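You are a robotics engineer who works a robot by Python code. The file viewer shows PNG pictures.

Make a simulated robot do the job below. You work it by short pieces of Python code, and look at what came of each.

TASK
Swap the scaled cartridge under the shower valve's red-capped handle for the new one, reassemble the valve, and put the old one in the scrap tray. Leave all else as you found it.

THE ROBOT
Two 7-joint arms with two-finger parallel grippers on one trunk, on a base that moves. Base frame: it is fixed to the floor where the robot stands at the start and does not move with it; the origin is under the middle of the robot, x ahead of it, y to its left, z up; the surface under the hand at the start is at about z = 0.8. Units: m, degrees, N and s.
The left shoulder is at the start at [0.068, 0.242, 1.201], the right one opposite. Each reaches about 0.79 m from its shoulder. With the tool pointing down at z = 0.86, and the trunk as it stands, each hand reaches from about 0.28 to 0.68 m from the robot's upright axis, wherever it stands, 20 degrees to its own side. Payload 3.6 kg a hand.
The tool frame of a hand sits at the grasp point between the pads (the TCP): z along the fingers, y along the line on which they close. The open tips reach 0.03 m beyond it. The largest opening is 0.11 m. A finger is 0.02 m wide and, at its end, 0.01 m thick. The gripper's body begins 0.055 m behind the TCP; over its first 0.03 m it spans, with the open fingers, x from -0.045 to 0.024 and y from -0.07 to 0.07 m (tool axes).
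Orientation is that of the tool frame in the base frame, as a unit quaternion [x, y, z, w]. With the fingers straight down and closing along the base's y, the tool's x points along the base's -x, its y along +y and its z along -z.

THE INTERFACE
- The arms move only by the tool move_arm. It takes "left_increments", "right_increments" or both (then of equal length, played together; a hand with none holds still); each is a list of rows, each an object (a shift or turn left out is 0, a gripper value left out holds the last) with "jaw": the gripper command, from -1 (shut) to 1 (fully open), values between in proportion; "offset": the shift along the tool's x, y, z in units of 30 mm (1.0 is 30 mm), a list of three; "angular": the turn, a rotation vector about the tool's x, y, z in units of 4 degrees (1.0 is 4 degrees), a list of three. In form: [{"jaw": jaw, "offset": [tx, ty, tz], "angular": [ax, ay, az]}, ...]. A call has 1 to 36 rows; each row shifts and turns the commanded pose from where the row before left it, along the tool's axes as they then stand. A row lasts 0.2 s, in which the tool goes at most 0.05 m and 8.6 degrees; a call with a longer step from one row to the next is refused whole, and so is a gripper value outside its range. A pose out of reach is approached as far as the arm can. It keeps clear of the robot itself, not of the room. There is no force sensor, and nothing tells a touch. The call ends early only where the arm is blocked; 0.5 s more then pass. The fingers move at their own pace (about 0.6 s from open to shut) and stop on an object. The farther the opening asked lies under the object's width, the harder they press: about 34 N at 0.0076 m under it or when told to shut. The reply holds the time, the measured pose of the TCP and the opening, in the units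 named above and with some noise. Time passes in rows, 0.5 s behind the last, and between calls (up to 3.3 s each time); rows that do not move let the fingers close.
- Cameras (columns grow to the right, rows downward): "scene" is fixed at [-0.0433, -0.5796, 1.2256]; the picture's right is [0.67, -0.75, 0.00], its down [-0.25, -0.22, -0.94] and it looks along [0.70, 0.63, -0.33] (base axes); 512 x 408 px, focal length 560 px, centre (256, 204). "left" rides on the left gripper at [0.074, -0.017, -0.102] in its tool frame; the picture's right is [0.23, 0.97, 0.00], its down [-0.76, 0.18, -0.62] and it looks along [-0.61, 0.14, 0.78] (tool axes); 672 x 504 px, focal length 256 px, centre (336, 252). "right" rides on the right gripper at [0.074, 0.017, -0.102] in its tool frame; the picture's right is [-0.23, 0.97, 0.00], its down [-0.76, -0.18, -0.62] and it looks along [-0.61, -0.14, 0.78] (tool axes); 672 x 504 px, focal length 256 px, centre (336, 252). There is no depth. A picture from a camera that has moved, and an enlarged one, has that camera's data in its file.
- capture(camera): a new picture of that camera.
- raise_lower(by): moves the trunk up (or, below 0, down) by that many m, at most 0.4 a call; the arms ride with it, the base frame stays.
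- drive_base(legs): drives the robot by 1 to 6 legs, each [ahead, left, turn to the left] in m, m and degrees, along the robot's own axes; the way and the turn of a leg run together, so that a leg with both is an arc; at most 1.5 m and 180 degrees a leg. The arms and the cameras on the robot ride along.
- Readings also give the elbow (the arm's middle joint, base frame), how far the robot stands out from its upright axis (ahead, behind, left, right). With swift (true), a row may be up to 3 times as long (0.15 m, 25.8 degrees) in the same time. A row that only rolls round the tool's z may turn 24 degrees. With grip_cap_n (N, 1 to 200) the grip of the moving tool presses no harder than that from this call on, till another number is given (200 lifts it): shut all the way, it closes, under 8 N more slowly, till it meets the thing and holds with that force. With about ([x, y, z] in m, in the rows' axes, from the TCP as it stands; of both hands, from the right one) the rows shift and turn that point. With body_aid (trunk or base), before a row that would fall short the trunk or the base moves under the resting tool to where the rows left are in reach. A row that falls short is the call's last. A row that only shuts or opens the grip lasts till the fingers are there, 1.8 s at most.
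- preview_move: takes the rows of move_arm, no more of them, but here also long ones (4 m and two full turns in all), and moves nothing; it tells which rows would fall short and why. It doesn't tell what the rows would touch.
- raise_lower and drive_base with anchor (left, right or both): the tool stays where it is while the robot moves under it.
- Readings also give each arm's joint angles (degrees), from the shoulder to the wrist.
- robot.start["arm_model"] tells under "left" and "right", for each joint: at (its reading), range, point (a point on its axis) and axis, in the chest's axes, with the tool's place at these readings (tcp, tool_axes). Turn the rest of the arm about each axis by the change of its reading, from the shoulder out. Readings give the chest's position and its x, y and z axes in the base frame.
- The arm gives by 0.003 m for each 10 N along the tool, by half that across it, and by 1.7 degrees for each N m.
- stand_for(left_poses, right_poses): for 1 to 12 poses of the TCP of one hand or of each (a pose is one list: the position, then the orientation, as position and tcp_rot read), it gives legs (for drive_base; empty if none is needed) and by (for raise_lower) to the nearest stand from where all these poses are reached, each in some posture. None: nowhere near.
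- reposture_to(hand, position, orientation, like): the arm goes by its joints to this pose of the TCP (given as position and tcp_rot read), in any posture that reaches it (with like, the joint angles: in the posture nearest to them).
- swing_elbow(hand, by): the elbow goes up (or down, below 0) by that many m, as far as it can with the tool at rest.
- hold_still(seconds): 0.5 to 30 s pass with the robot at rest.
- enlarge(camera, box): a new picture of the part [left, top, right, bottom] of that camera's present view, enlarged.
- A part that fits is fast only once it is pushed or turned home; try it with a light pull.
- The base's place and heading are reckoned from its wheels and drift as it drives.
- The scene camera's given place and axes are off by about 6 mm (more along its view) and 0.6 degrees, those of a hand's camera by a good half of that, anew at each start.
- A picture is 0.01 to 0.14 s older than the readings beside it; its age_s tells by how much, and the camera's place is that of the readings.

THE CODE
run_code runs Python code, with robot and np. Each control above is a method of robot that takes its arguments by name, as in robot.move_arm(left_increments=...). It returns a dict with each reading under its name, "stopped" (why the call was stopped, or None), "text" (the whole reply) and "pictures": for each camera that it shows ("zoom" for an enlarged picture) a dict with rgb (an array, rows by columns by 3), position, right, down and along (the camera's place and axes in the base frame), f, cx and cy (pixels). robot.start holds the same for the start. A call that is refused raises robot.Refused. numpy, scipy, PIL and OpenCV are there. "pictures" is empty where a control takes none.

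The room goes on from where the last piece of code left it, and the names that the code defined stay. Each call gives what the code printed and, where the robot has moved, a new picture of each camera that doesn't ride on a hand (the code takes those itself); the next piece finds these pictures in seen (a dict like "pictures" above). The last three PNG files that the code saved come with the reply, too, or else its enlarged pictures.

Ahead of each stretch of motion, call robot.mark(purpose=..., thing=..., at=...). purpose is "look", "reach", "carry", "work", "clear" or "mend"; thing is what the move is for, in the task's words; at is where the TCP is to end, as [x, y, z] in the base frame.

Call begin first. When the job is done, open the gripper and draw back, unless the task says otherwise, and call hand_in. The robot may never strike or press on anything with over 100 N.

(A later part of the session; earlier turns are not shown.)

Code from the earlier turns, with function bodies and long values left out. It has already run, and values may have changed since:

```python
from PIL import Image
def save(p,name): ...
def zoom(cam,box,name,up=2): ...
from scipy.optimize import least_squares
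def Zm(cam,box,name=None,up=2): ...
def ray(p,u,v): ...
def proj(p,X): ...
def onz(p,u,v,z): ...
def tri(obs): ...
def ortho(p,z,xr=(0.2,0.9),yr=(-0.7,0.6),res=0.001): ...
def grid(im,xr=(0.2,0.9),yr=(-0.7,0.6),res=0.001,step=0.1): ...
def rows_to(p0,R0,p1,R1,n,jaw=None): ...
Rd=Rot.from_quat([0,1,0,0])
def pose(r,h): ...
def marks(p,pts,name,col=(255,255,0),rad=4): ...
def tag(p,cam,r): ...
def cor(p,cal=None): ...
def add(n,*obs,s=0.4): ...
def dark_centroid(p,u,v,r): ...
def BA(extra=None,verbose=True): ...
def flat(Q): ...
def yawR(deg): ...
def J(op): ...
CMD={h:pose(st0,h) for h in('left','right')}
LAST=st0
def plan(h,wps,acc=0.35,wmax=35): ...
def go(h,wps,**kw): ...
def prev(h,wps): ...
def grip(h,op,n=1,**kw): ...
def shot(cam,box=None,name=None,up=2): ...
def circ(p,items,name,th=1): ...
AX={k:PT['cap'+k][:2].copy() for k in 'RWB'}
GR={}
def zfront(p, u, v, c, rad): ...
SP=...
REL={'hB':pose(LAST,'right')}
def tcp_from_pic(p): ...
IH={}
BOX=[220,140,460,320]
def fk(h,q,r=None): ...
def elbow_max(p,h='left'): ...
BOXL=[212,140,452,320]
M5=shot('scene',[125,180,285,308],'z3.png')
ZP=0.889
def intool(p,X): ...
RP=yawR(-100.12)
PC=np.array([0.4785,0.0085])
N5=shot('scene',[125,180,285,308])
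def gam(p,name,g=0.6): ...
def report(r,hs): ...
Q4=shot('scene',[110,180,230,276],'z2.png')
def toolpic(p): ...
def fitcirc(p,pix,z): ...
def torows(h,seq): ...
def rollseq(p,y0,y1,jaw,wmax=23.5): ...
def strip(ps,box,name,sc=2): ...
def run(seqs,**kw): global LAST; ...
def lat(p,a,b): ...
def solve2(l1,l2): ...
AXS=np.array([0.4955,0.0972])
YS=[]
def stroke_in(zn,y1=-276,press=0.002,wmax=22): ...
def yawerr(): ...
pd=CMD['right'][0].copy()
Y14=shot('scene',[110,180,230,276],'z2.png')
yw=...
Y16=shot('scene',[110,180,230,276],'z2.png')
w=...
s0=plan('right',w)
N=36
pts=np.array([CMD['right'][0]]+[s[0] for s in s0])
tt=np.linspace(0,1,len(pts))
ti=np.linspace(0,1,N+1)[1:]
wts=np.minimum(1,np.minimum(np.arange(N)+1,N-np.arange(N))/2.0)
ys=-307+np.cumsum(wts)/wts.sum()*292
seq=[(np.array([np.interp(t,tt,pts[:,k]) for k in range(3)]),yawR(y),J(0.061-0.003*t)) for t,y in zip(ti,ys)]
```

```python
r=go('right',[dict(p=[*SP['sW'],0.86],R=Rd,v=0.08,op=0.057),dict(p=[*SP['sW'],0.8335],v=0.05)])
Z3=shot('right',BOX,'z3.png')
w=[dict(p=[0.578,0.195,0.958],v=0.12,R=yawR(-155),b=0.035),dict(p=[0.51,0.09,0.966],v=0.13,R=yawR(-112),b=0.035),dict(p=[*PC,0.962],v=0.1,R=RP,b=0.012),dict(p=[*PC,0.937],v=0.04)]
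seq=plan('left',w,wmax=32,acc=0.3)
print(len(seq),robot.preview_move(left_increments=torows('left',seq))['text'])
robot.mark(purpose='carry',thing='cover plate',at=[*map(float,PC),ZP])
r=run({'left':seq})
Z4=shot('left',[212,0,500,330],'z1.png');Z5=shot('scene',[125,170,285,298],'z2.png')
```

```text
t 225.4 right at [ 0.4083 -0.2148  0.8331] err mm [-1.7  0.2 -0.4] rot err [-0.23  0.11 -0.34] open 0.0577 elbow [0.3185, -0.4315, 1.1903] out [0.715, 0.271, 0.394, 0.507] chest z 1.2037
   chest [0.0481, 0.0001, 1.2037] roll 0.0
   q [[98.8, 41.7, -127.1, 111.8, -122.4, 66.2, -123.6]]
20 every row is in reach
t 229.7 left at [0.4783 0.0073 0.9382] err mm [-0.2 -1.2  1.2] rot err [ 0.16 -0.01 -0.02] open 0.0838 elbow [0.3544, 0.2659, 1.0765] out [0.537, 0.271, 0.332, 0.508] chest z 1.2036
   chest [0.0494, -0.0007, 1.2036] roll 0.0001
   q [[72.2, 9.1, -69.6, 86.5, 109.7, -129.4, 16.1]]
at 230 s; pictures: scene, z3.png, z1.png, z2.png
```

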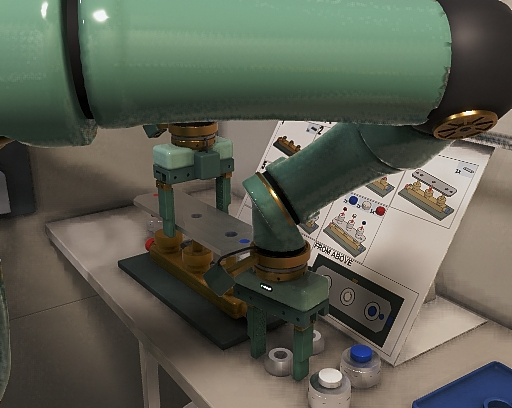

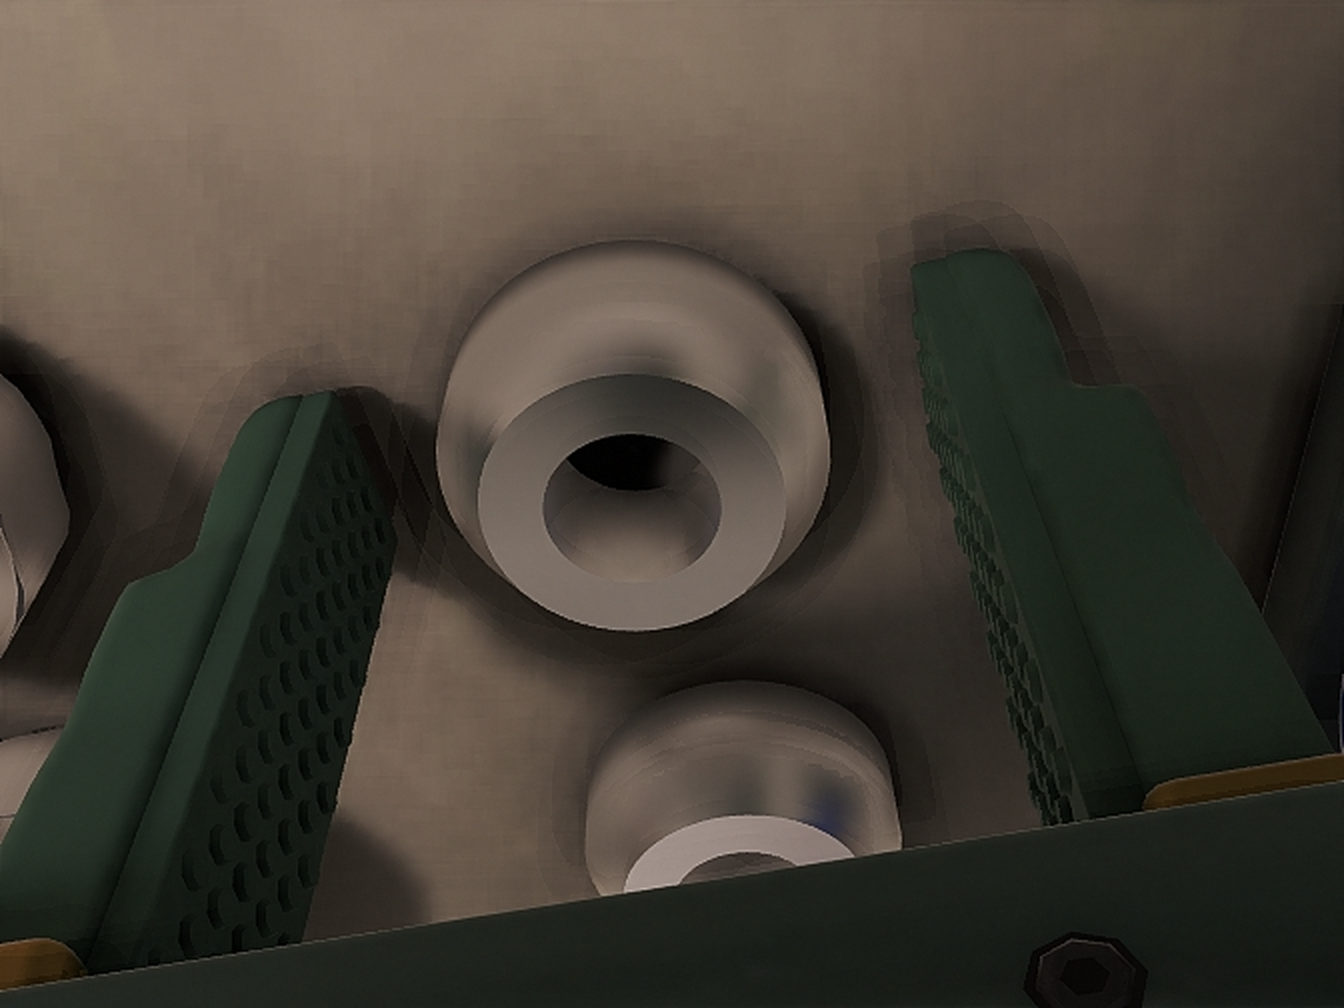

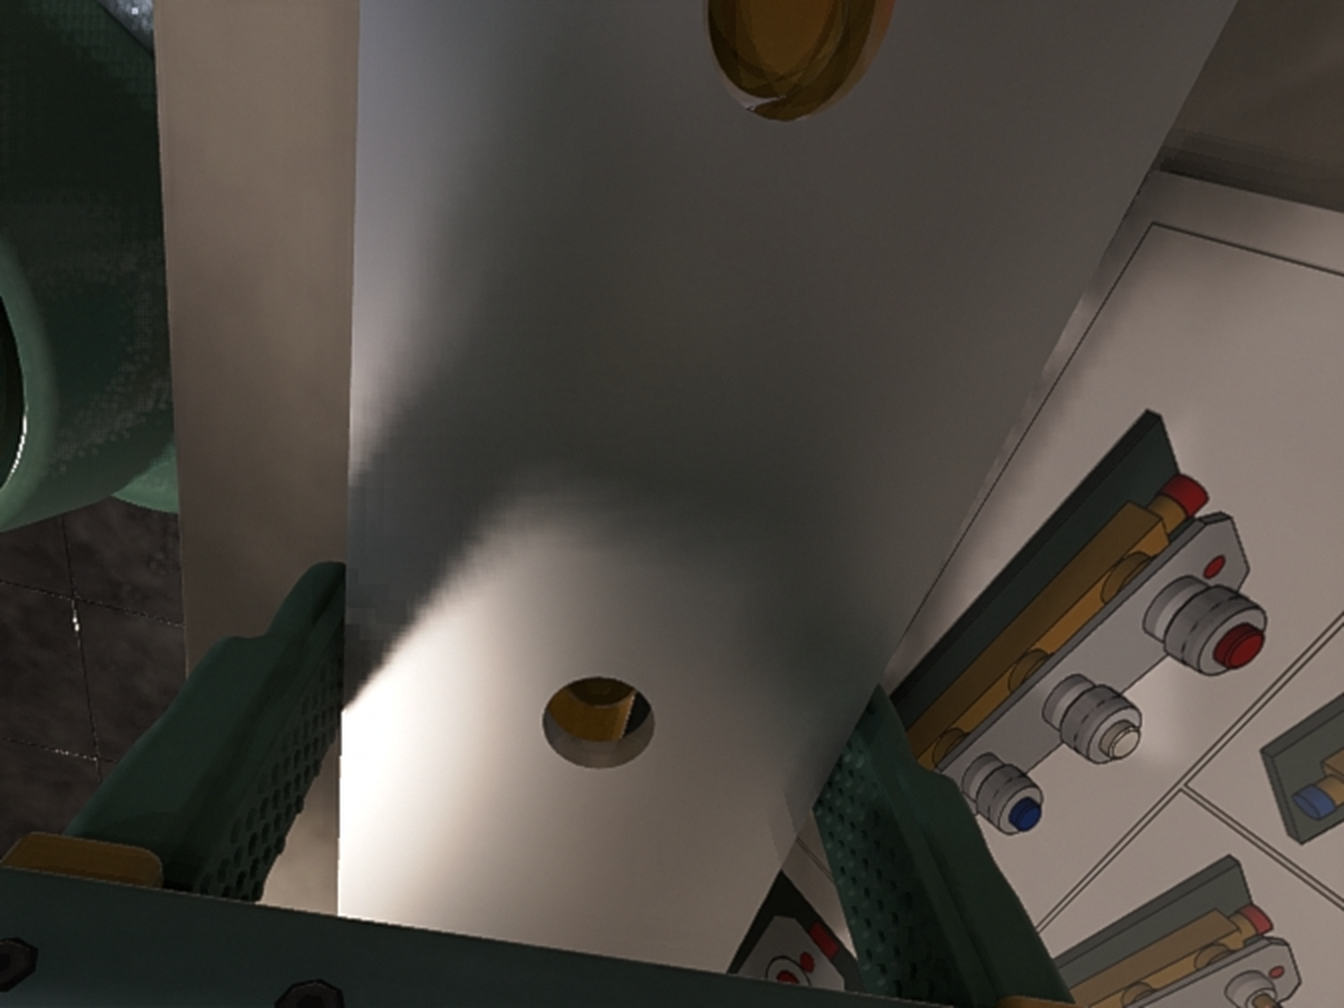

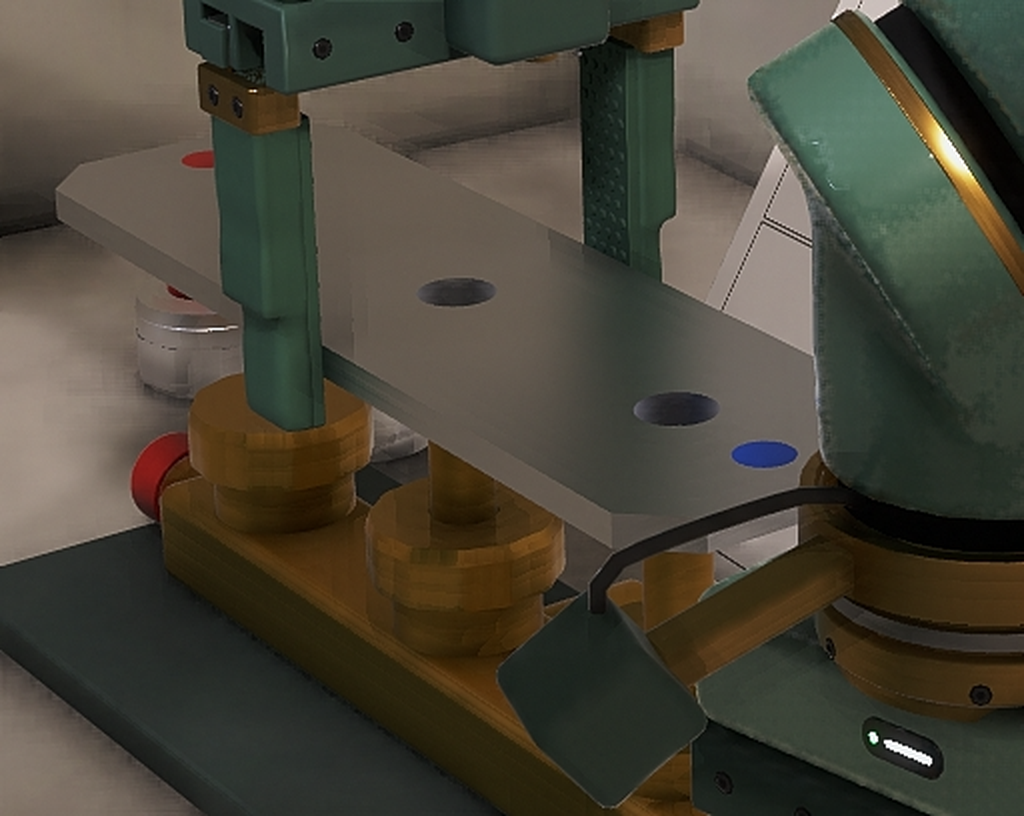

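```python
def lat2(p,a,pb,b):
    q=cor(p);A=onz(q,*a);B=onz(cor(pb),*b);d=(B-q['position'])[:2];n=np.array([-d[1],d[0]])/np.linalg.norm(d)
    return n,n@(B-A)[:2],(B-A)[:2]
for nm,a,b in(('W',(457,292,0.9255),(458,286,0.911)),('B',(676.5,409,0.9255),(676,402,0.911))):
    l=lat2(Z5,a,M5,b);print(nm,l[0],l[1]*1e3,l[2]*1e3)
Z6=shot('left',[340,0,452,84],'z1.png');Z7=shot('left',[276,195,388,279],'z2.png')
gam(Z6,'z1.png');gam(Z7,'z2.png')
```

```text
W [-0.7477  0.664 ] 0.32985223199685715 [-0.8634 -0.4754]
B [-0.7033  0.7108] 0.3538165232664275 [1.2204 1.7052]
at 230 s; pictures: z1.png, z2.png
```

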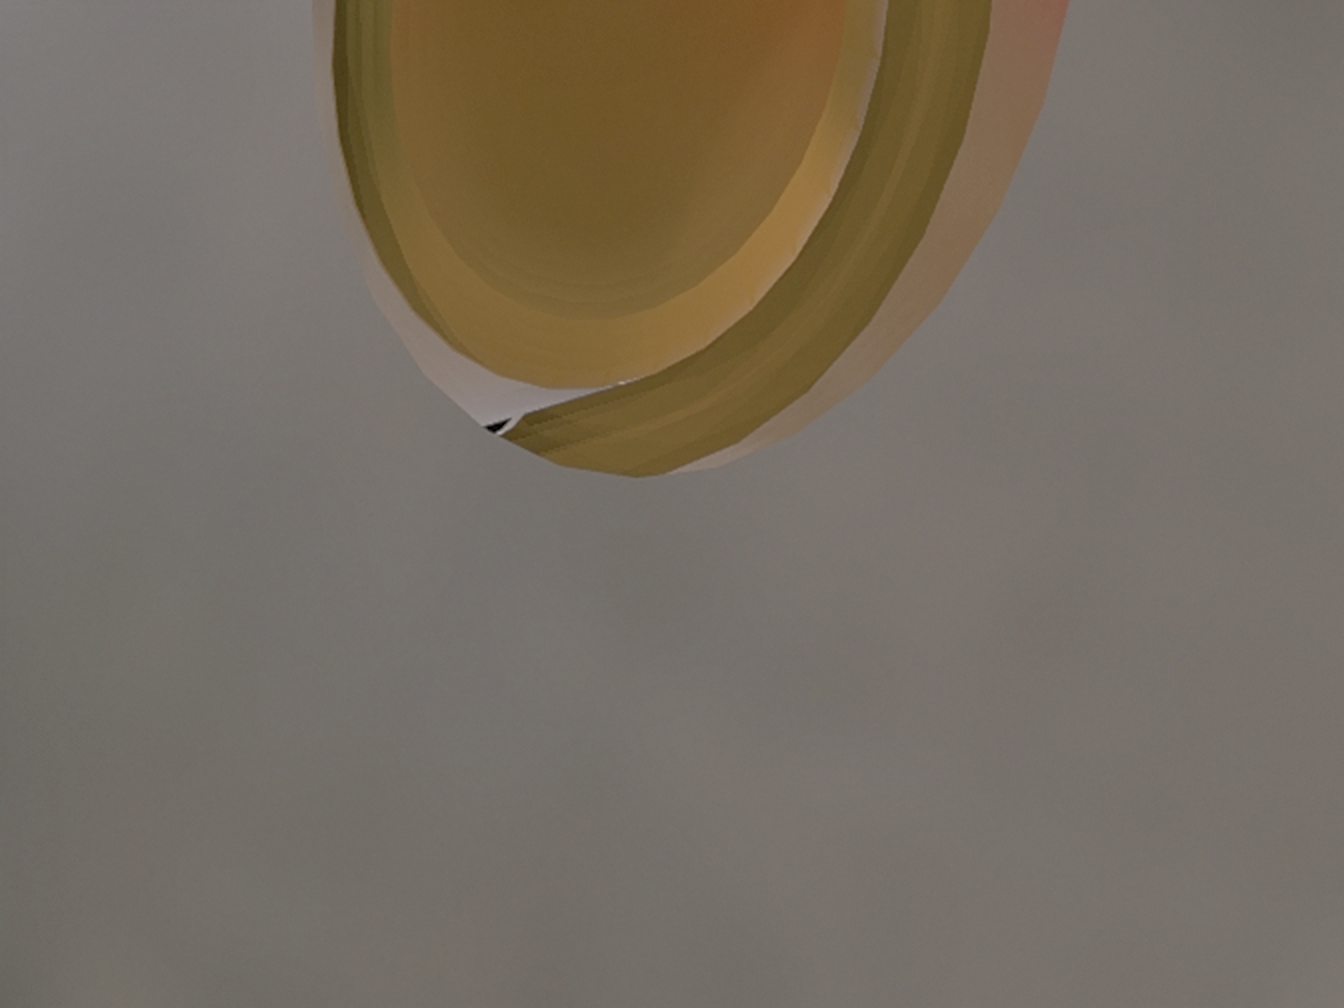

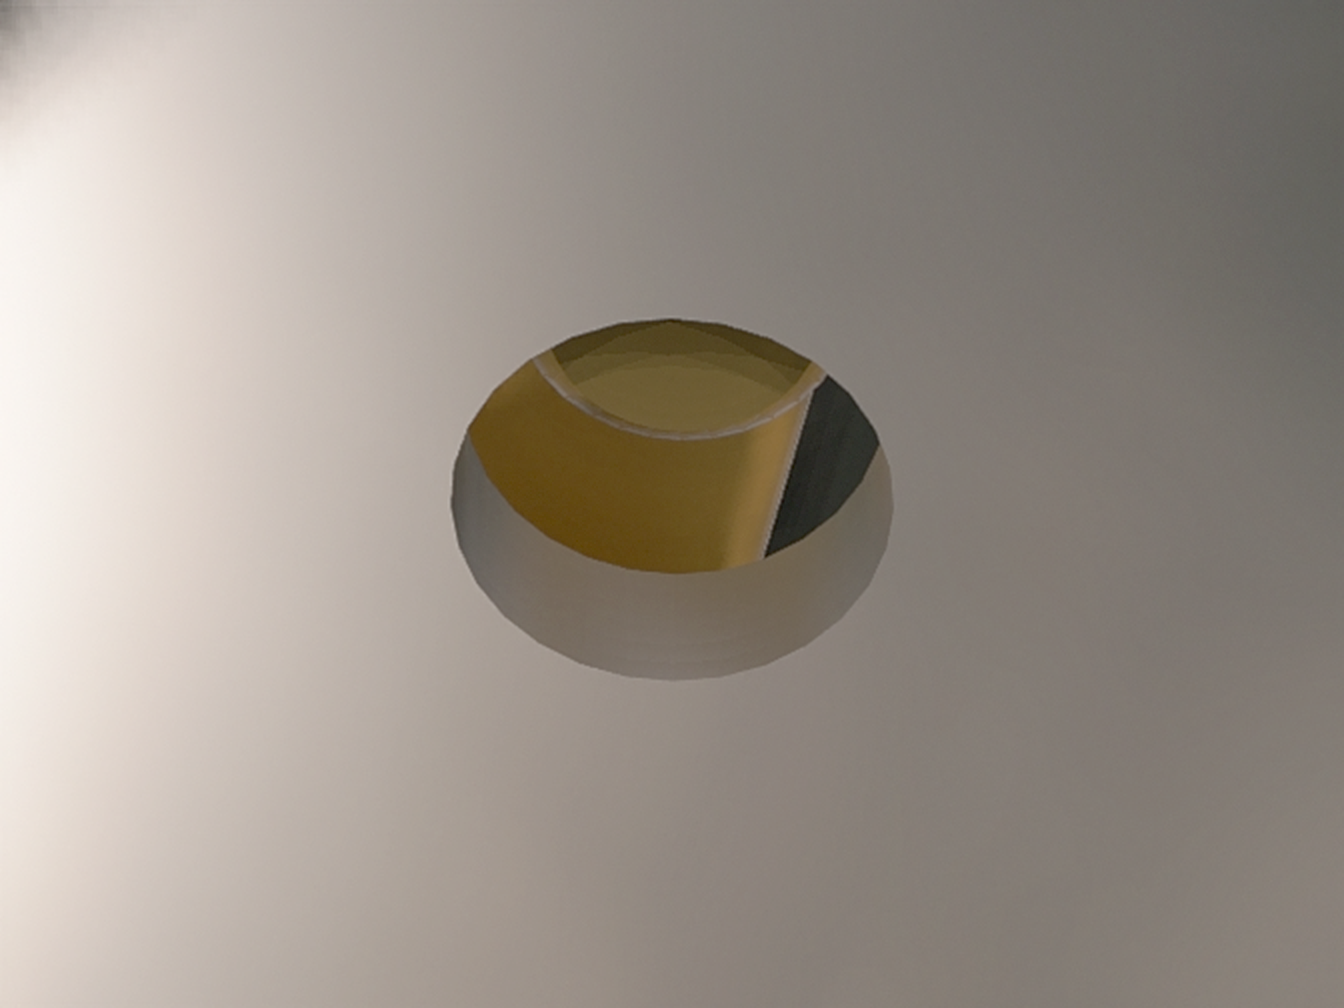

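```python
def fitc(p,pix,z,rad=None):
    q=toolpic(p);X=np.array([onz(q,u,v,z) for u,v in pix])
    if rad: s=least_squares(lambda c:np.hypot(X[:,0]-c[0],X[:,1]-c[1])-rad,X[:,:2].mean(0)+[0.003,0])
    else: s=least_squares(lambda c:np.hypot(X[:,0]-c[0],X[:,1]-c[1])-c[2],[*X[:,:2].mean(0),0.008])
    return s.x*1000,round(np.abs(s.fun).max()*1000,2)
zt=0.0115;zs=0.9375-0.911
print('red hole',fitc(Z6,[(313,0),(322,130),(375,297),(483,427),(640,477),(800,432),(935,310),(1046,97),(1069,0)],zt))
print('red stem',fitc(Z6,[(390,0),(400,150),(470,275),(600,319),(720,268),(810,135),(843,0)],zs))
print('mid hole',fitc(Z7,[(451,497),(672,319),(893,497),(675,680),(535,358),(827,375),(530,638),(815,640)],zt))
print('mid stem',fitc(Z7,[(533,359),(590,415),(682,441),(770,419),(828,377)],zs+0.0018,0.008))
```

```text
red hole (array([90.4997,  0.5325,  9.6511]), np.float64(0.02))
red stem (array([91.4966,  0.7194,  6.5918]), np.float64(0.05))
mid hole (array([-0.9088,  0.2782,  9.5639]), np.float64(0.07))
mid stem (array([-0.5609,  0.6249]), np.float64(0.13))
at 230 s; pictures: none, as the robot has not moved
```

```python
PC2=PC+RP.apply([0.0006,0.00025,0])[:2]
robot.mark(purpose='work',thing='cover plate',at=[*map(float,PC2),ZP])
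r=go('left',[dict(p=[*PC2,0.925],v=0.015),dict(p=[*PC2,0.895],v=0.035),dict(p=[*PC2,ZP-0.003],v=0.015)])
Z8=shot('left',BOXL,'z1.png');Z9=shot('scene',[125,180,285,308],'z2.png')
save(N5,'z3.png')
```

```text
t 232.3 left at [0.4777 0.0076 0.889 ] err mm [-1.2 -1.4  3. ] rot err [ 0.01  0.16 -0.02] open 0.0838 elbow [0.3385, 0.2594, 1.0465] out [0.538, 0.271, 0.329, 0.508] chest z 1.2037
   chest [0.0491, -0.0007, 1.2037] roll 0.0001
   q [[66.1, 8.3, -69.2, 83.1, 99.9, -123.9, 9.1]]
at 232 s; pictures: scene, z1.png, z2.png, z3.png
```

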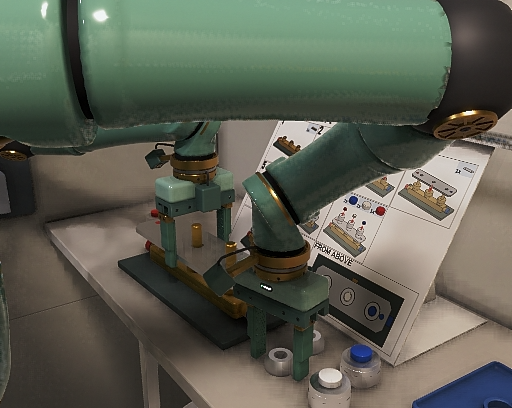

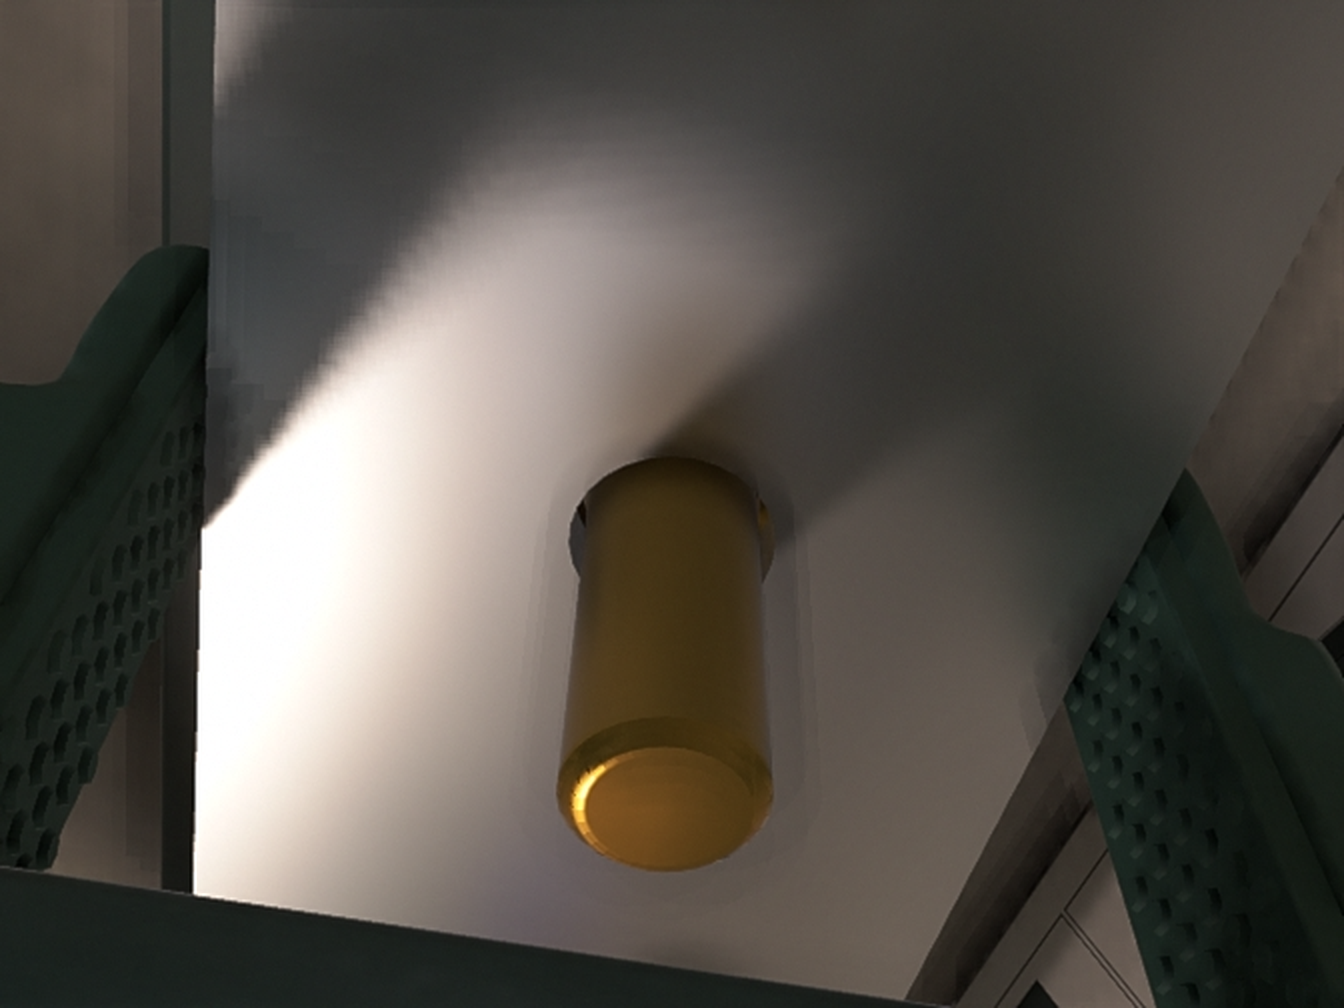

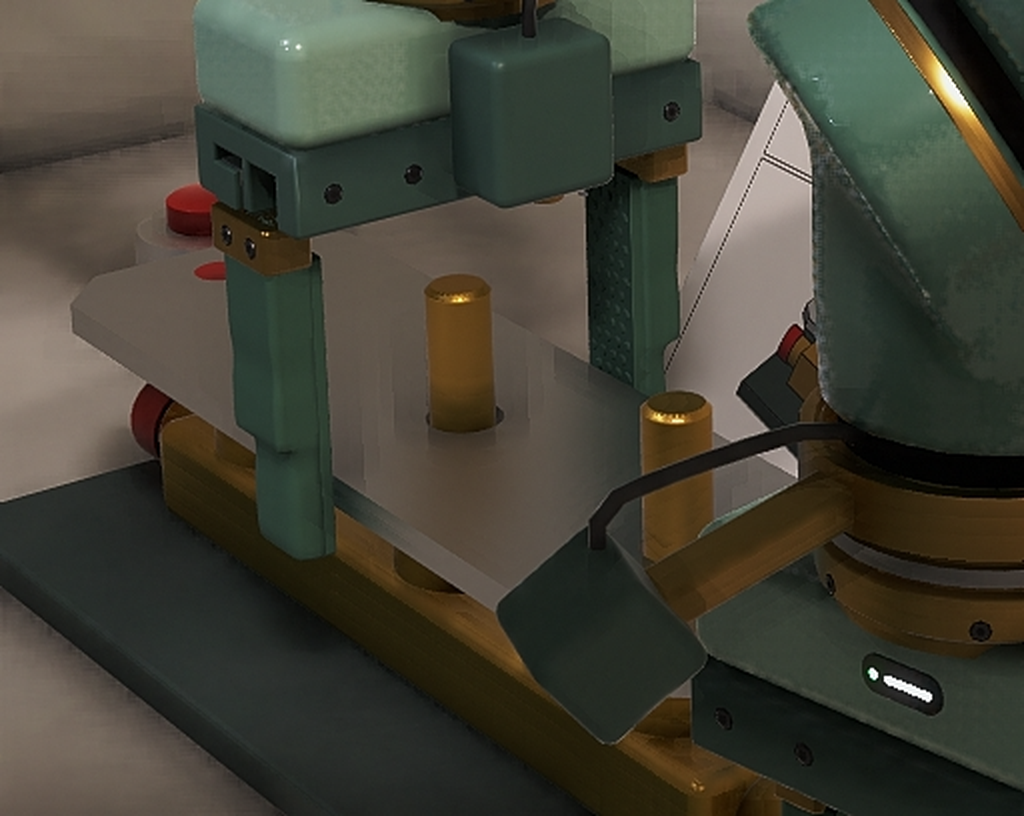

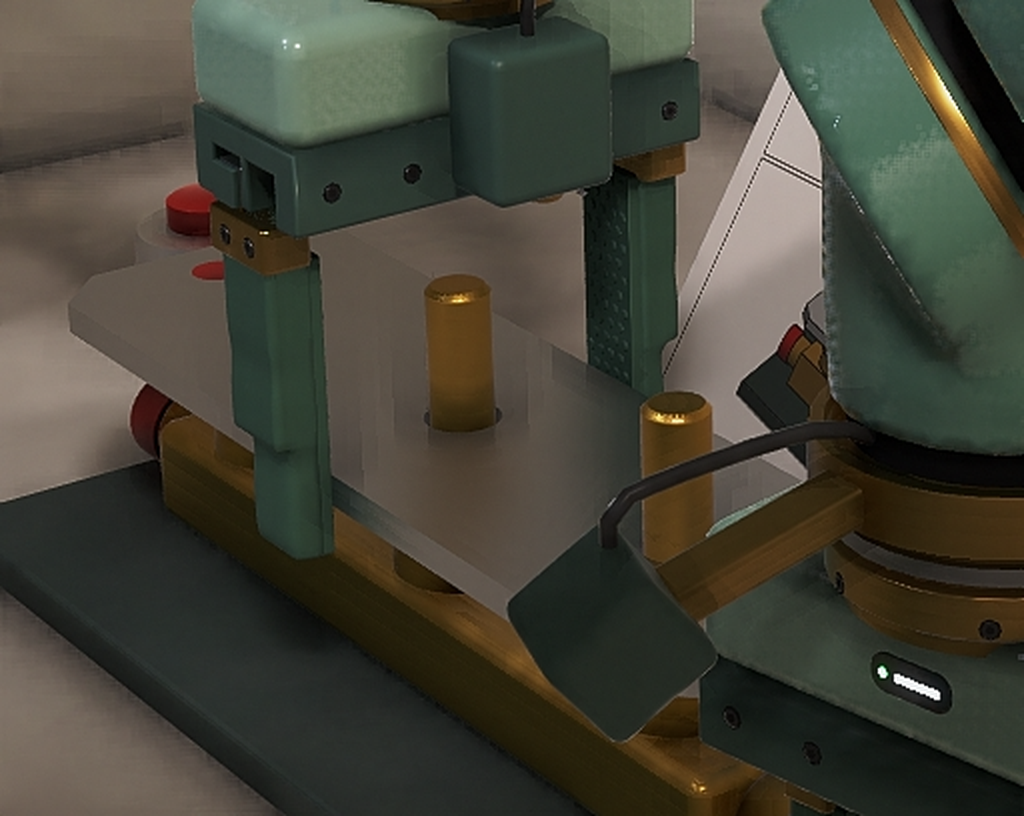

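```python
print(CMD); print(SP); print(AX); print({k:v for k,v in GR.items()}); print(REL)
p=shot('scene',[110,150,310,310],'s.png')
```

```text
{'left': (array([0.4789, 0.009 , 0.886 ]), Rotation.from_matrix(array([[ 0.1757,  0.9844,  0.    ],
                            [ 0.9844, -0.1757,  0.    ],
                            [ 0.    ,  0.    , -1.    ]]))), 'right': (array([ 0.41  , -0.215 ,  0.8335]), Rotation.from_matrix(array([[-1.,  0.,  0.],
                            [ 0.,  1.,  0.],
                            [ 0.,  0., -1.]])))}
{'hB': array([ 0.46, -0.3 ]), 'hW': array([ 0.395, -0.3  ]), 'sB': array([ 0.47 , -0.215]), 'sW': array([ 0.41 , -0.215]), 'nut': array([ 0.35 , -0.215]), 'hR': array([0.6  , 0.265]), 'sR': array([0.6 , 0.19]), 'old': array([ 0.365, -0.43 ])}
{'R': array([0.4934, 0.0971]), 'W': array([0.4778, 0.0086]), 'B': array([ 0.4623, -0.0799])}
{'hB': (array([ 0.4616, -0.0789,  0.9321]), Rotation.from_matrix(array([[-1.   ,  0.002, -0.002],
                            [ 0.002,  1.   , -0.004],
                            [ 0.002, -0.004, -1.   ]]))), 'sB': (array([ 0.461 , -0.0803,  0.91  ]), Rotation.from_matrix(array([[-1.   ,  0.002, -0.002],
                            [ 0.002,  1.   , -0.004],
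                            [ 0.002, -0.004, -1.   ]]))), 'hR': (array([0.4932, 0.0965, 0.9333]), Rotation.from_matrix(array([[-1.,  0.,  0.],
                            [ 0.,  1.,  0.],
                            [ 0.,  0., -1.]]))), 'sR': (array([0.4921, 0.0972, 0.9089]), Rotation.from_matrix(array([[-1.   ,  0.006, -0.002],
                            [ 0.006,  1.   ,  0.004],
                            [ 0.002,  0.004, -1.   ]]))), 'hW': (array([0.4758, 0.0079, 0.9347]), Rotation.from_matrix(array([[-1.   , -0.   ,  0.004],
                            [ 0.   ,  1.   ,  0.002],
                            [-0.004,  0.002, -1.   ]]))), 'sW': (array([0.476 , 0.0084, 0.911 ]), Rotation.from_matrix(array([[-1.   ,  0.004, -0.   ],
                            [ 0.004,  1.   , -0.002],
                            [-0.   , -0.002, -1.   ]]))), 'pl': (array([0.4783, 0.0089, 0.8885]), Rotation.from_matrix(array([[ 0.1733,  0.9849, -0.0043],
                            [ 0.9849, -0.1733, -0.001 ],
                            [-0.0018, -0.0041, -1.    ]]))), 'nut': (array([0.4935, 0.0971, 0.8865]), Rotation.from_matrix(array([[-1.   , -0.004,  0.   ],
                            [-0.004,  1.   ,  0.   ],
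                            [-0.   ,  0.   , -1.   ]]))), 'old': (array([0.4951, 0.0968, 0.9099]), Rotation.from_matrix(array([[-1.   ,  0.002, -0.002],
                            [ 0.002,  1.   ,  0.   ],
                            [ 0.002, -0.   , -1.   ]])))}
{'hB': (array([ 0.4584, -0.2997,  0.8352]), Rotation.from_matrix(array([[-1.   , -0.   , -0.002],
                            [ 0.   ,  1.   , -0.004],
                            [ 0.002, -0.004, -1.   ]]))), 'sB': (array([ 0.4684, -0.2147,  0.8323]), Rotation.from_matrix(array([[-1.   ,  0.002, -0.002],
                            [ 0.002,  1.   ,  0.   ],
                            [ 0.002, -0.   , -1.   ]]))), 'hR': (array([0.5995, 0.2655, 0.8361]), Rotation.from_matrix(array([[-1.   , -0.   , -0.002],
                            [ 0.   ,  1.   , -0.002],
                            [ 0.002, -0.002, -1.   ]]))), 'sR': (array([0.6   , 0.1889, 0.8319]), Rotation.from_matrix(array([[-1.   ,  0.006, -0.002],
                            [ 0.006,  1.   ,  0.002],
                            [ 0.002,  0.002, -1.   ]]))), 'hW': (array([ 0.3932, -0.2981,  0.8377]), Rotation.from_matrix(array([[-1.   ,  0.   ,  0.002],
                            [ 0.   ,  1.   ,  0.   ],
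                            [-0.002,  0.   , -1.   ]]))), 'sW': (array([ 0.4088, -0.2159,  0.8347]), Rotation.from_matrix(array([[-1.   ,  0.004, -0.   ],
                            [ 0.004,  1.   , -0.002],
                            [-0.   , -0.002, -1.   ]]))), 'nut': (array([ 0.3483, -0.2149,  0.8318]), Rotation.from_matrix(array([[-1.   , -0.   , -0.004],
                            [ 0.   ,  1.   , -0.002],
                            [ 0.004, -0.002, -1.   ]]))), 'old': (array([ 0.3637, -0.4295,  0.8702]), Rotation.from_matrix(array([[-0.8649,  0.5019, -0.0005],
                            [ 0.5019,  0.8649, -0.0019],
                            [-0.0005, -0.0019, -1.    ]])))}
at 232 s; pictures: s.png
```

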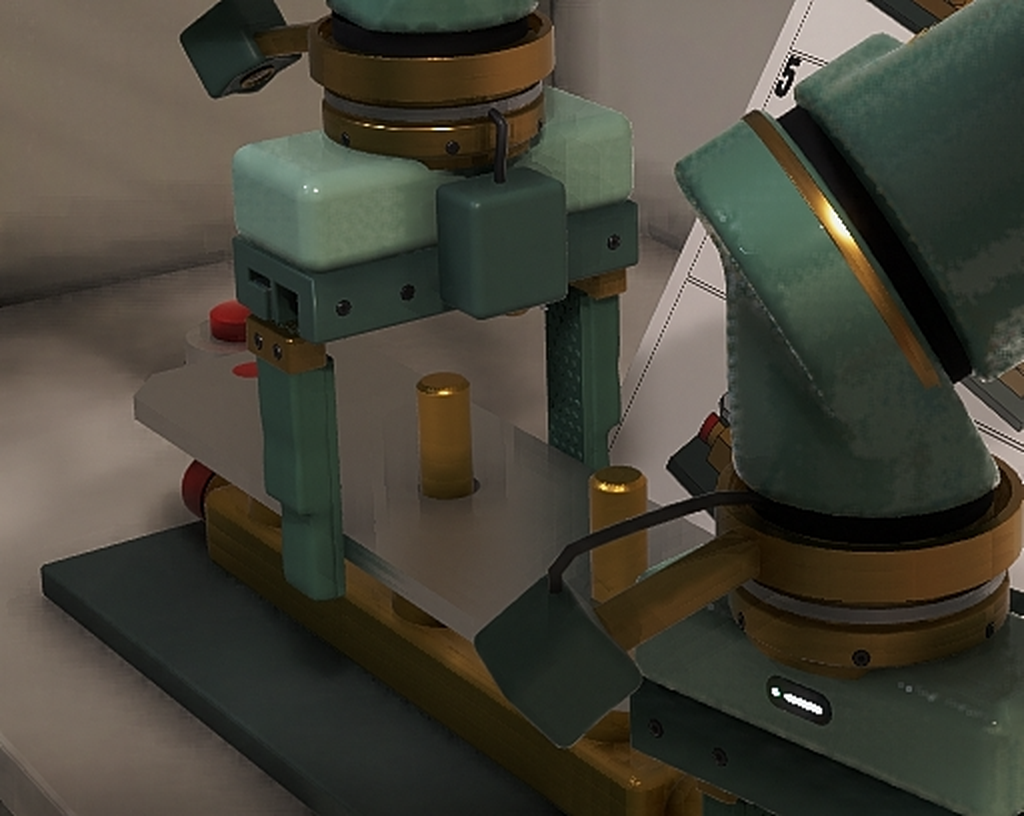

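```python
robot.mark(purpose='clear',thing='cover plate',at=[0.479,0.009,0.96])
p0=CMD['left'][0].copy()
pz=np.r_[p0[:2],0.8885]
run({'left':[(pz,RP,-1.0),(pz,RP,J(0.102)),(pz,RP,J(0.102))]})
wps=[dict(p=[*p0[:2],0.975],v=0.12,b=0.02),dict(p=[*SP['sR'],0.965],R=Rd,v=0.2,b=0.04,op=0.056),dict(p=[*SP['sR'],0.875],v=0.15),dict(p=[0.60,0.1895,0.832],v=0.06)]
prev('left',wps)
s=plan('left',wps);print(len(s))
for a in s: print(a[0].round(3),round(np.degrees((a[1]*Rd.inv()).as_rotvec()[2]),1),round(a[2],2))
p=shot('left',None,'l.png')
```

```text
t 233.2 left at [0.4789 0.0075 0.8909] err mm [ 0.  -1.5  2.4] rot err [ 0.01  0.16 -0.02] open 0.1017 elbow [0.3374, 0.264, 1.047] out [0.545, 0.271, 0.33, 0.508] chest z 1.2036
   chest [0.0492, -0.0007, 1.2036] roll 0.0001
   q [[66.2, 8.5, -69.2, 83.3, 100.2, -124.0, 9.2]]
every row is in reach
27
[0.479 0.009 0.895] -100.1 0.85
[0.479 0.009 0.914] -100.1 0.85
[0.479 0.009 0.937] -100.1 0.85
[0.479 0.009 0.961] -100.1 0.85
[0.483 0.016 0.972] -97.5 0.83
[0.49  0.025 0.974] -91.2 0.78
[0.498 0.037 0.973] -84.5 0.72
[0.506 0.05  0.973] -77.7 0.67
[0.514 0.062 0.972] -70.9 0.61
[0.522 0.074 0.971] -64.2 0.55
[0.531 0.086 0.971] -57.4 0.5
[0.539 0.098 0.97 ] -50.7 0.44
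[0.547 0.111 0.969] -43.9 0.38
[0.555 0.123 0.969] -37.1 0.33
[0.563 0.135 0.968] -30.4 0.27
[0.571 0.147 0.967] -23.6 0.22
[0.58  0.159 0.967] -16.9 0.16
[0.587 0.17  0.964] -10.1 0.1
[0.592 0.178 0.959] -3.4 0.05
[0.598 0.187 0.945] 0.0 0.02
[0.6   0.19  0.917] 0.0 0.02
[0.6   0.19  0.889] 0.0 0.02
[0.6   0.19  0.873] 0.0 0.02
[0.6   0.19  0.862] 0.0 0.02
[0.6  0.19 0.85] 0.0 0.02
[0.6   0.19  0.838] 0.0 0.02
[0.6   0.19  0.832] 0.0 0.02
at 233 s; pictures: scene, l.png
```

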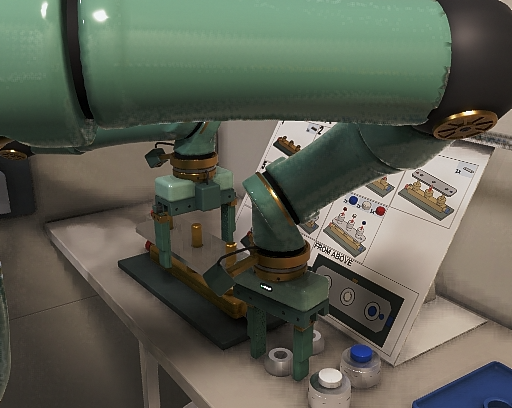

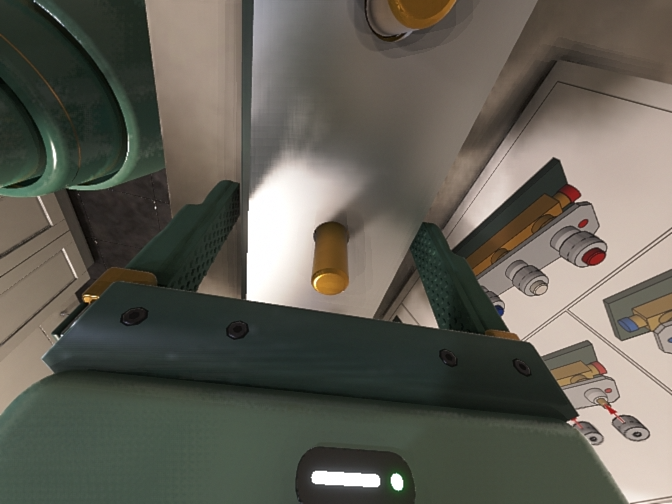

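```python
robot.mark(purpose='reach',thing='sleeve of the red valve',at=[0.60,0.1895,0.832])
run({'left':s})
pl=shot('left',BOXL,None);pr=shot('right',BOX,None)
def pair(a,b,name,g=0.6):
    im=np.concatenate([np.asarray(a['rgb']),np.asarray(b['rgb'])],1).astype(float)
    Image.fromarray((255*(im/255)**g).astype(np.uint8)).save(name)
print(np.asarray(pl['rgb']).shape,np.asarray(IH['sR']['rgb']).shape,np.asarray(IH['sW']['rgb']).shape)
pair(IH['sR'],pl,'a.png');pair(IH['sW'],pr,'b.png')
print(LAST['right_position'])
ps=shot('scene',[110,150,310,310],'s.png')
```

```text
t 238.9 left at [0.6001 0.1899 0.8322] err mm [0.1 0.4 0.2] rot err [0.11 0.11 0.  ] open 0.056 elbow [0.3449, 0.3151, 1.0755] out [0.657, 0.271, 0.391, 0.508] chest z 1.2033
   chest [0.0494, -0.0007, 1.2033] roll 0.0001
   q [[71.4, 19.0, -72.0, 53.1, 95.1, -98.8, 62.3]]
(1008, 1344, 3) (1008, 1344, 3) (1008, 1344, 3)
[0.4067, -0.2143, 0.8344]
at 239 s; pictures: scene, s.png
```

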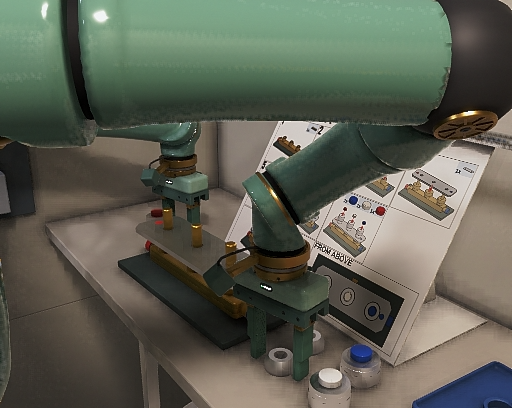

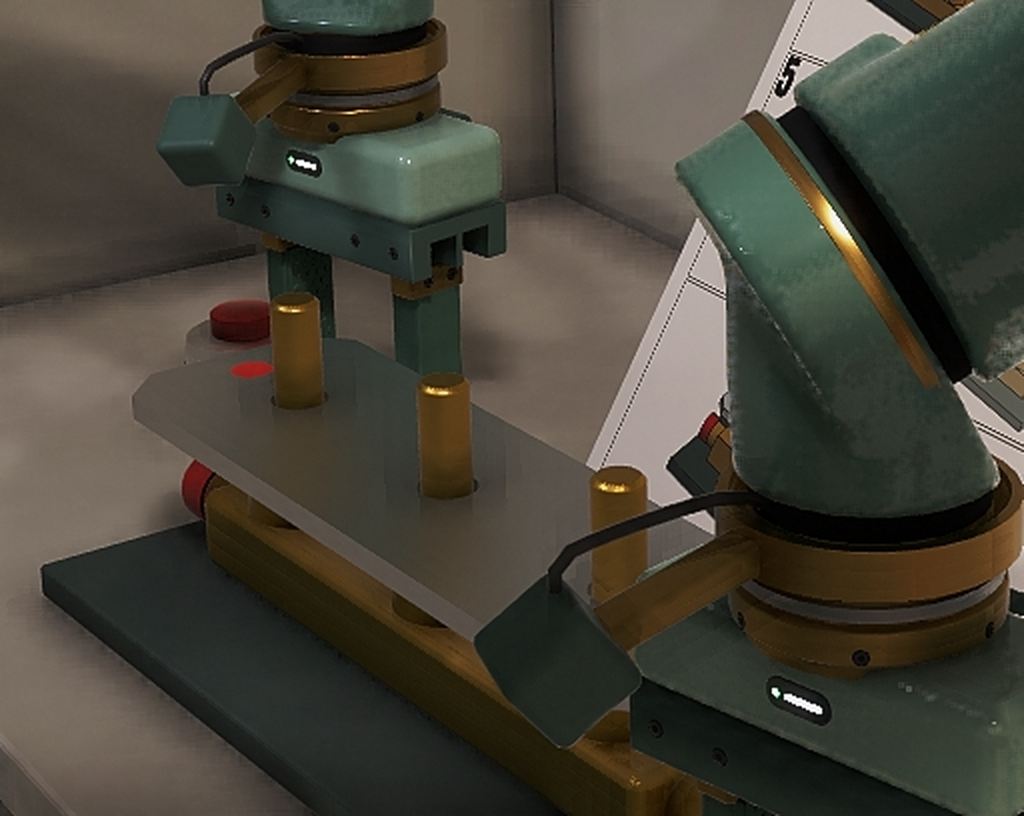

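View /tmp/a.png

```text
The path /tmp/a.png does not exist. Please provide a valid path.
```

```python
import os;print(os.getcwd())
def pair(a,b,name,g=0.6,crop=None):
    ims=[np.asarray(x['rgb']) for x in (a,b)]
    if crop: ims=[i[crop[1]:crop[3],crop[0]:crop[2]] for i in ims]
    im=np.concatenate(ims,1).astype(float)
    Image.fromarray((255*(im/255)**g).astype(np.uint8)).save(name)
pair(IH['sR'],pl,'a.png',crop=[300,200,1050,900]);pair(IH['sW'],pr,'b.png',crop=[300,200,1050,900])
```

```text
/workdir/runs/start0
at 239 s; pictures: a.png, b.png
```

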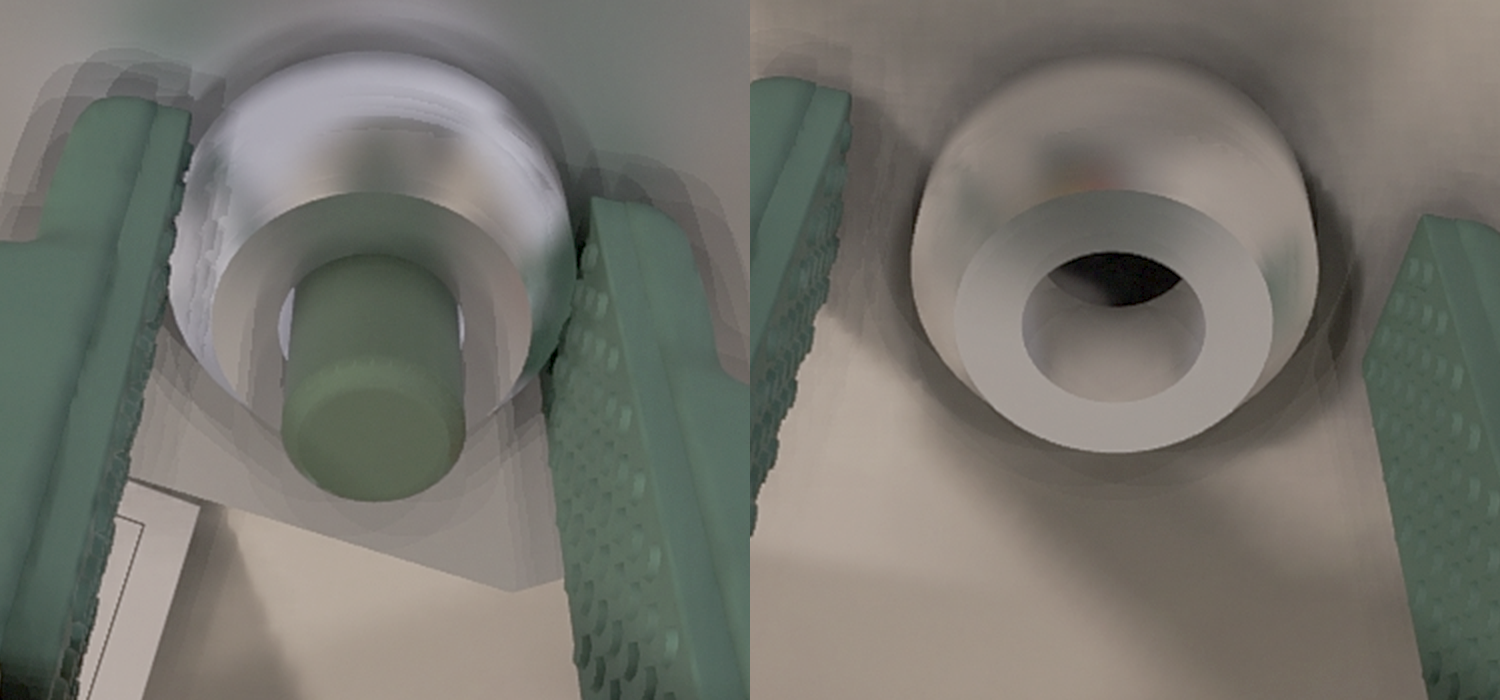

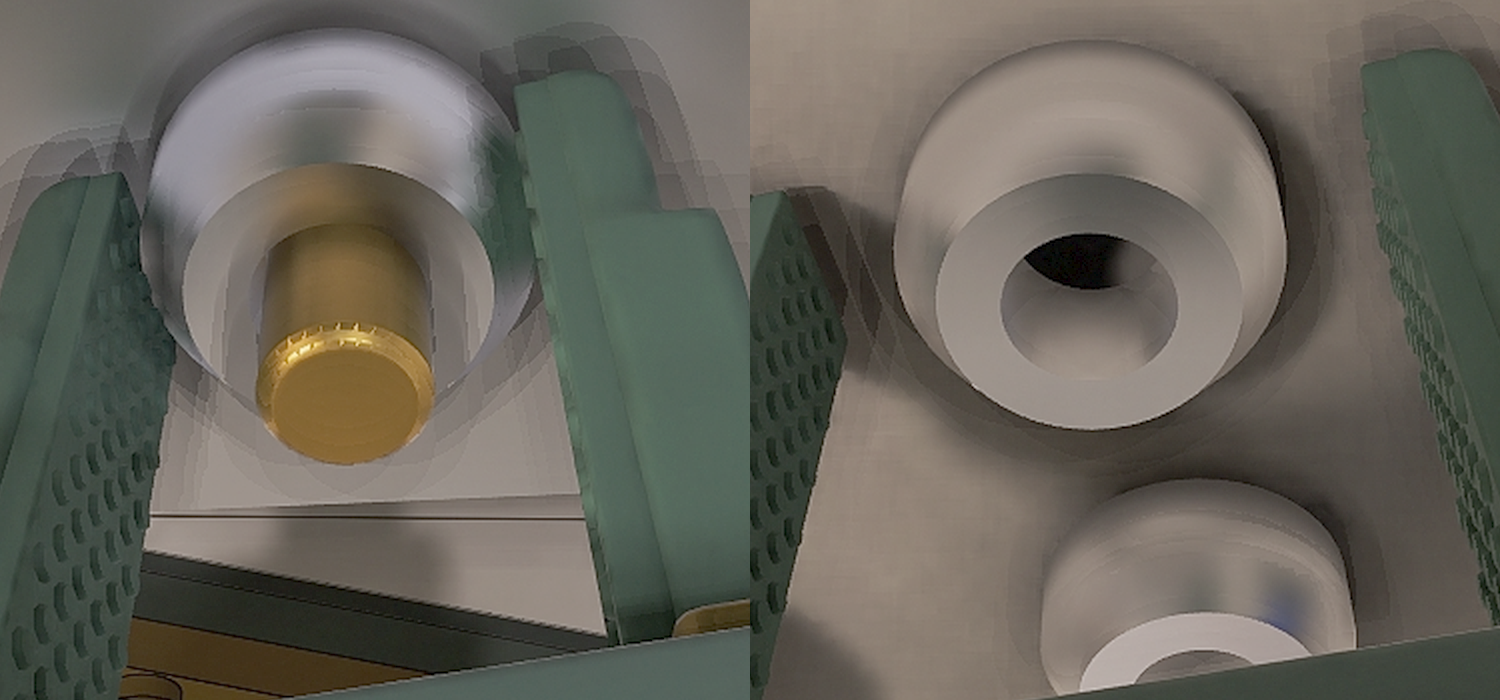

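```python
robot.mark(purpose='reach',thing='sleeve of the red valve',at=[0.60,0.1895,0.832])
grip('left',0.0)
pl2=shot('left',BOXL,None)
pair(IH['sR'],pl2,'a.png',crop=[300,200,1050,900])
tgt=np.r_[AX['R']+[0.0003,0.0],0.949]
wps=[dict(p=[0.60,0.1895,0.965],v=0.15,b=0.04),dict(p=[*tgt[:2],0.968],v=0.18,b=0.015),dict(p=tgt,v=0.05)]
s=plan('left',wps)
for a in s: print(a[0].round(3))
```

```text
t 239.5 left at [0.6002 0.1903 0.8326] err mm [0.2 0.8 0.6] rot err [0.11 0.11 0.  ] open 0.0387 elbow [0.3449, 0.3151, 1.0755] out [0.658, 0.271, 0.391, 0.508] chest z 1.2034
   chest [0.0491, -0.0007, 1.2034] roll 0.0001
   q [[71.5, 18.9, -72.0, 52.9, 95.1, -98.8, 62.1]]
[0.6   0.19  0.838]
[0.6   0.19  0.858]
[0.6   0.19  0.887]
[0.6   0.19  0.915]
[0.598 0.188 0.944]
[0.581 0.173 0.964]
[0.555 0.15  0.966]
[0.529 0.128 0.967]
[0.507 0.109 0.968]
[0.496 0.099 0.964]
[0.494 0.097 0.955]
[0.494 0.097 0.949]
at 240 s; pictures: scene, a.png
```

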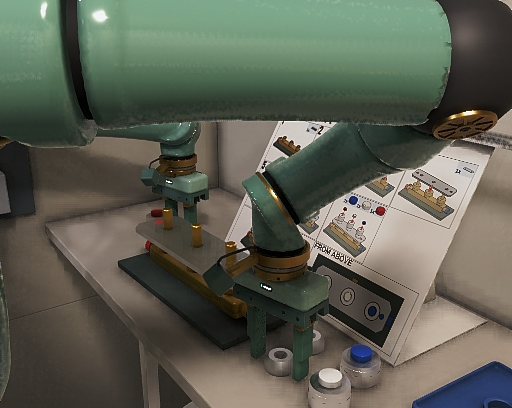

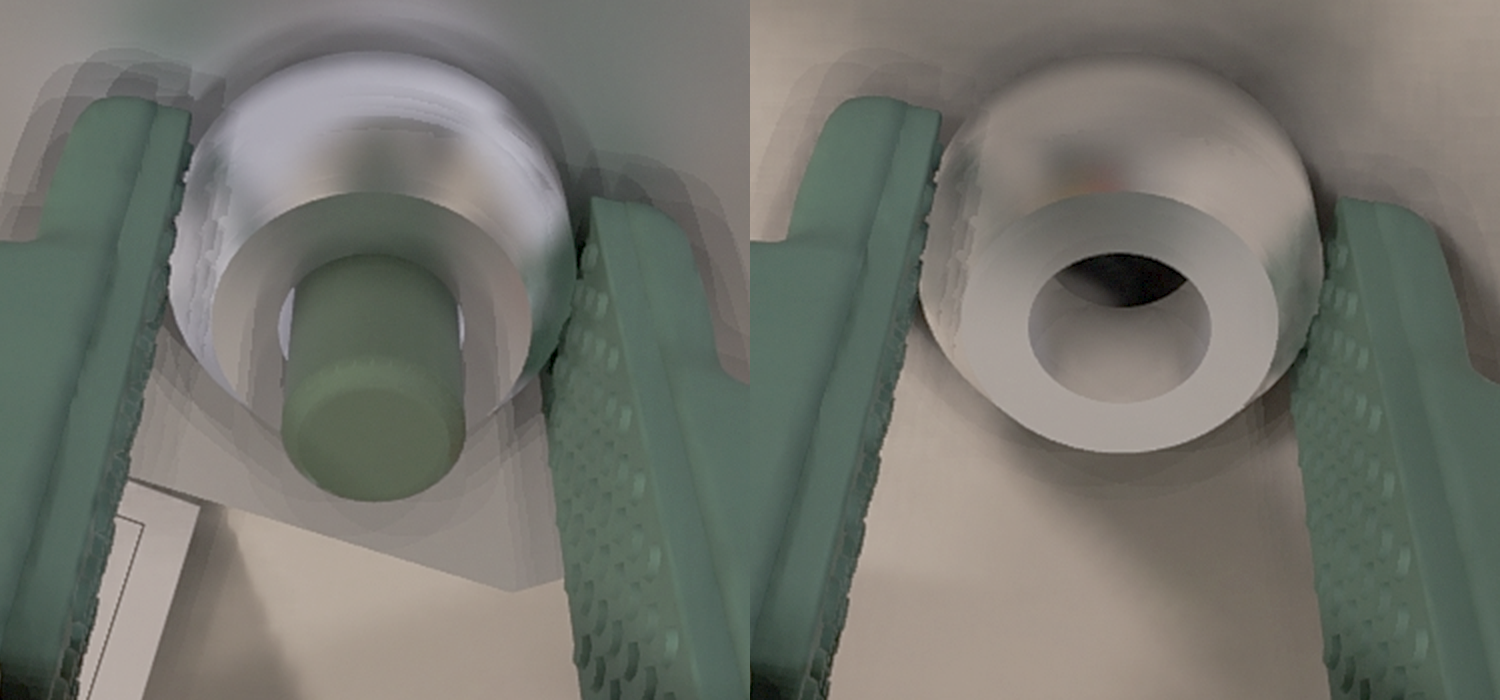

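```python
robot.mark(purpose='carry',thing='sleeve of the red valve',at=[0.4937,0.0971,0.9095])
run({'left':s})
h1=shot('left',BOXL,None);gam(h1,'a.png')
s1=shot('scene',[135,175,205,231],None);gam(s1,'b.png')
```

```text
t 242.3 left at [0.4927 0.0971 0.9499] err mm [-1.  -0.   0.9] rot err [0.11 0.11 0.  ] open 0.0387 elbow [0.3522, 0.3492, 1.1275] out [0.548, 0.271, 0.416, 0.508] chest z 1.2033
   chest [0.0493, -0.0006, 1.2033] roll 0.0
   q [[81.8, 25.3, -79.7, 93.8, 114.6, -115.9, 105.3]]
at 242 s; pictures: scene, a.png, b.png
```

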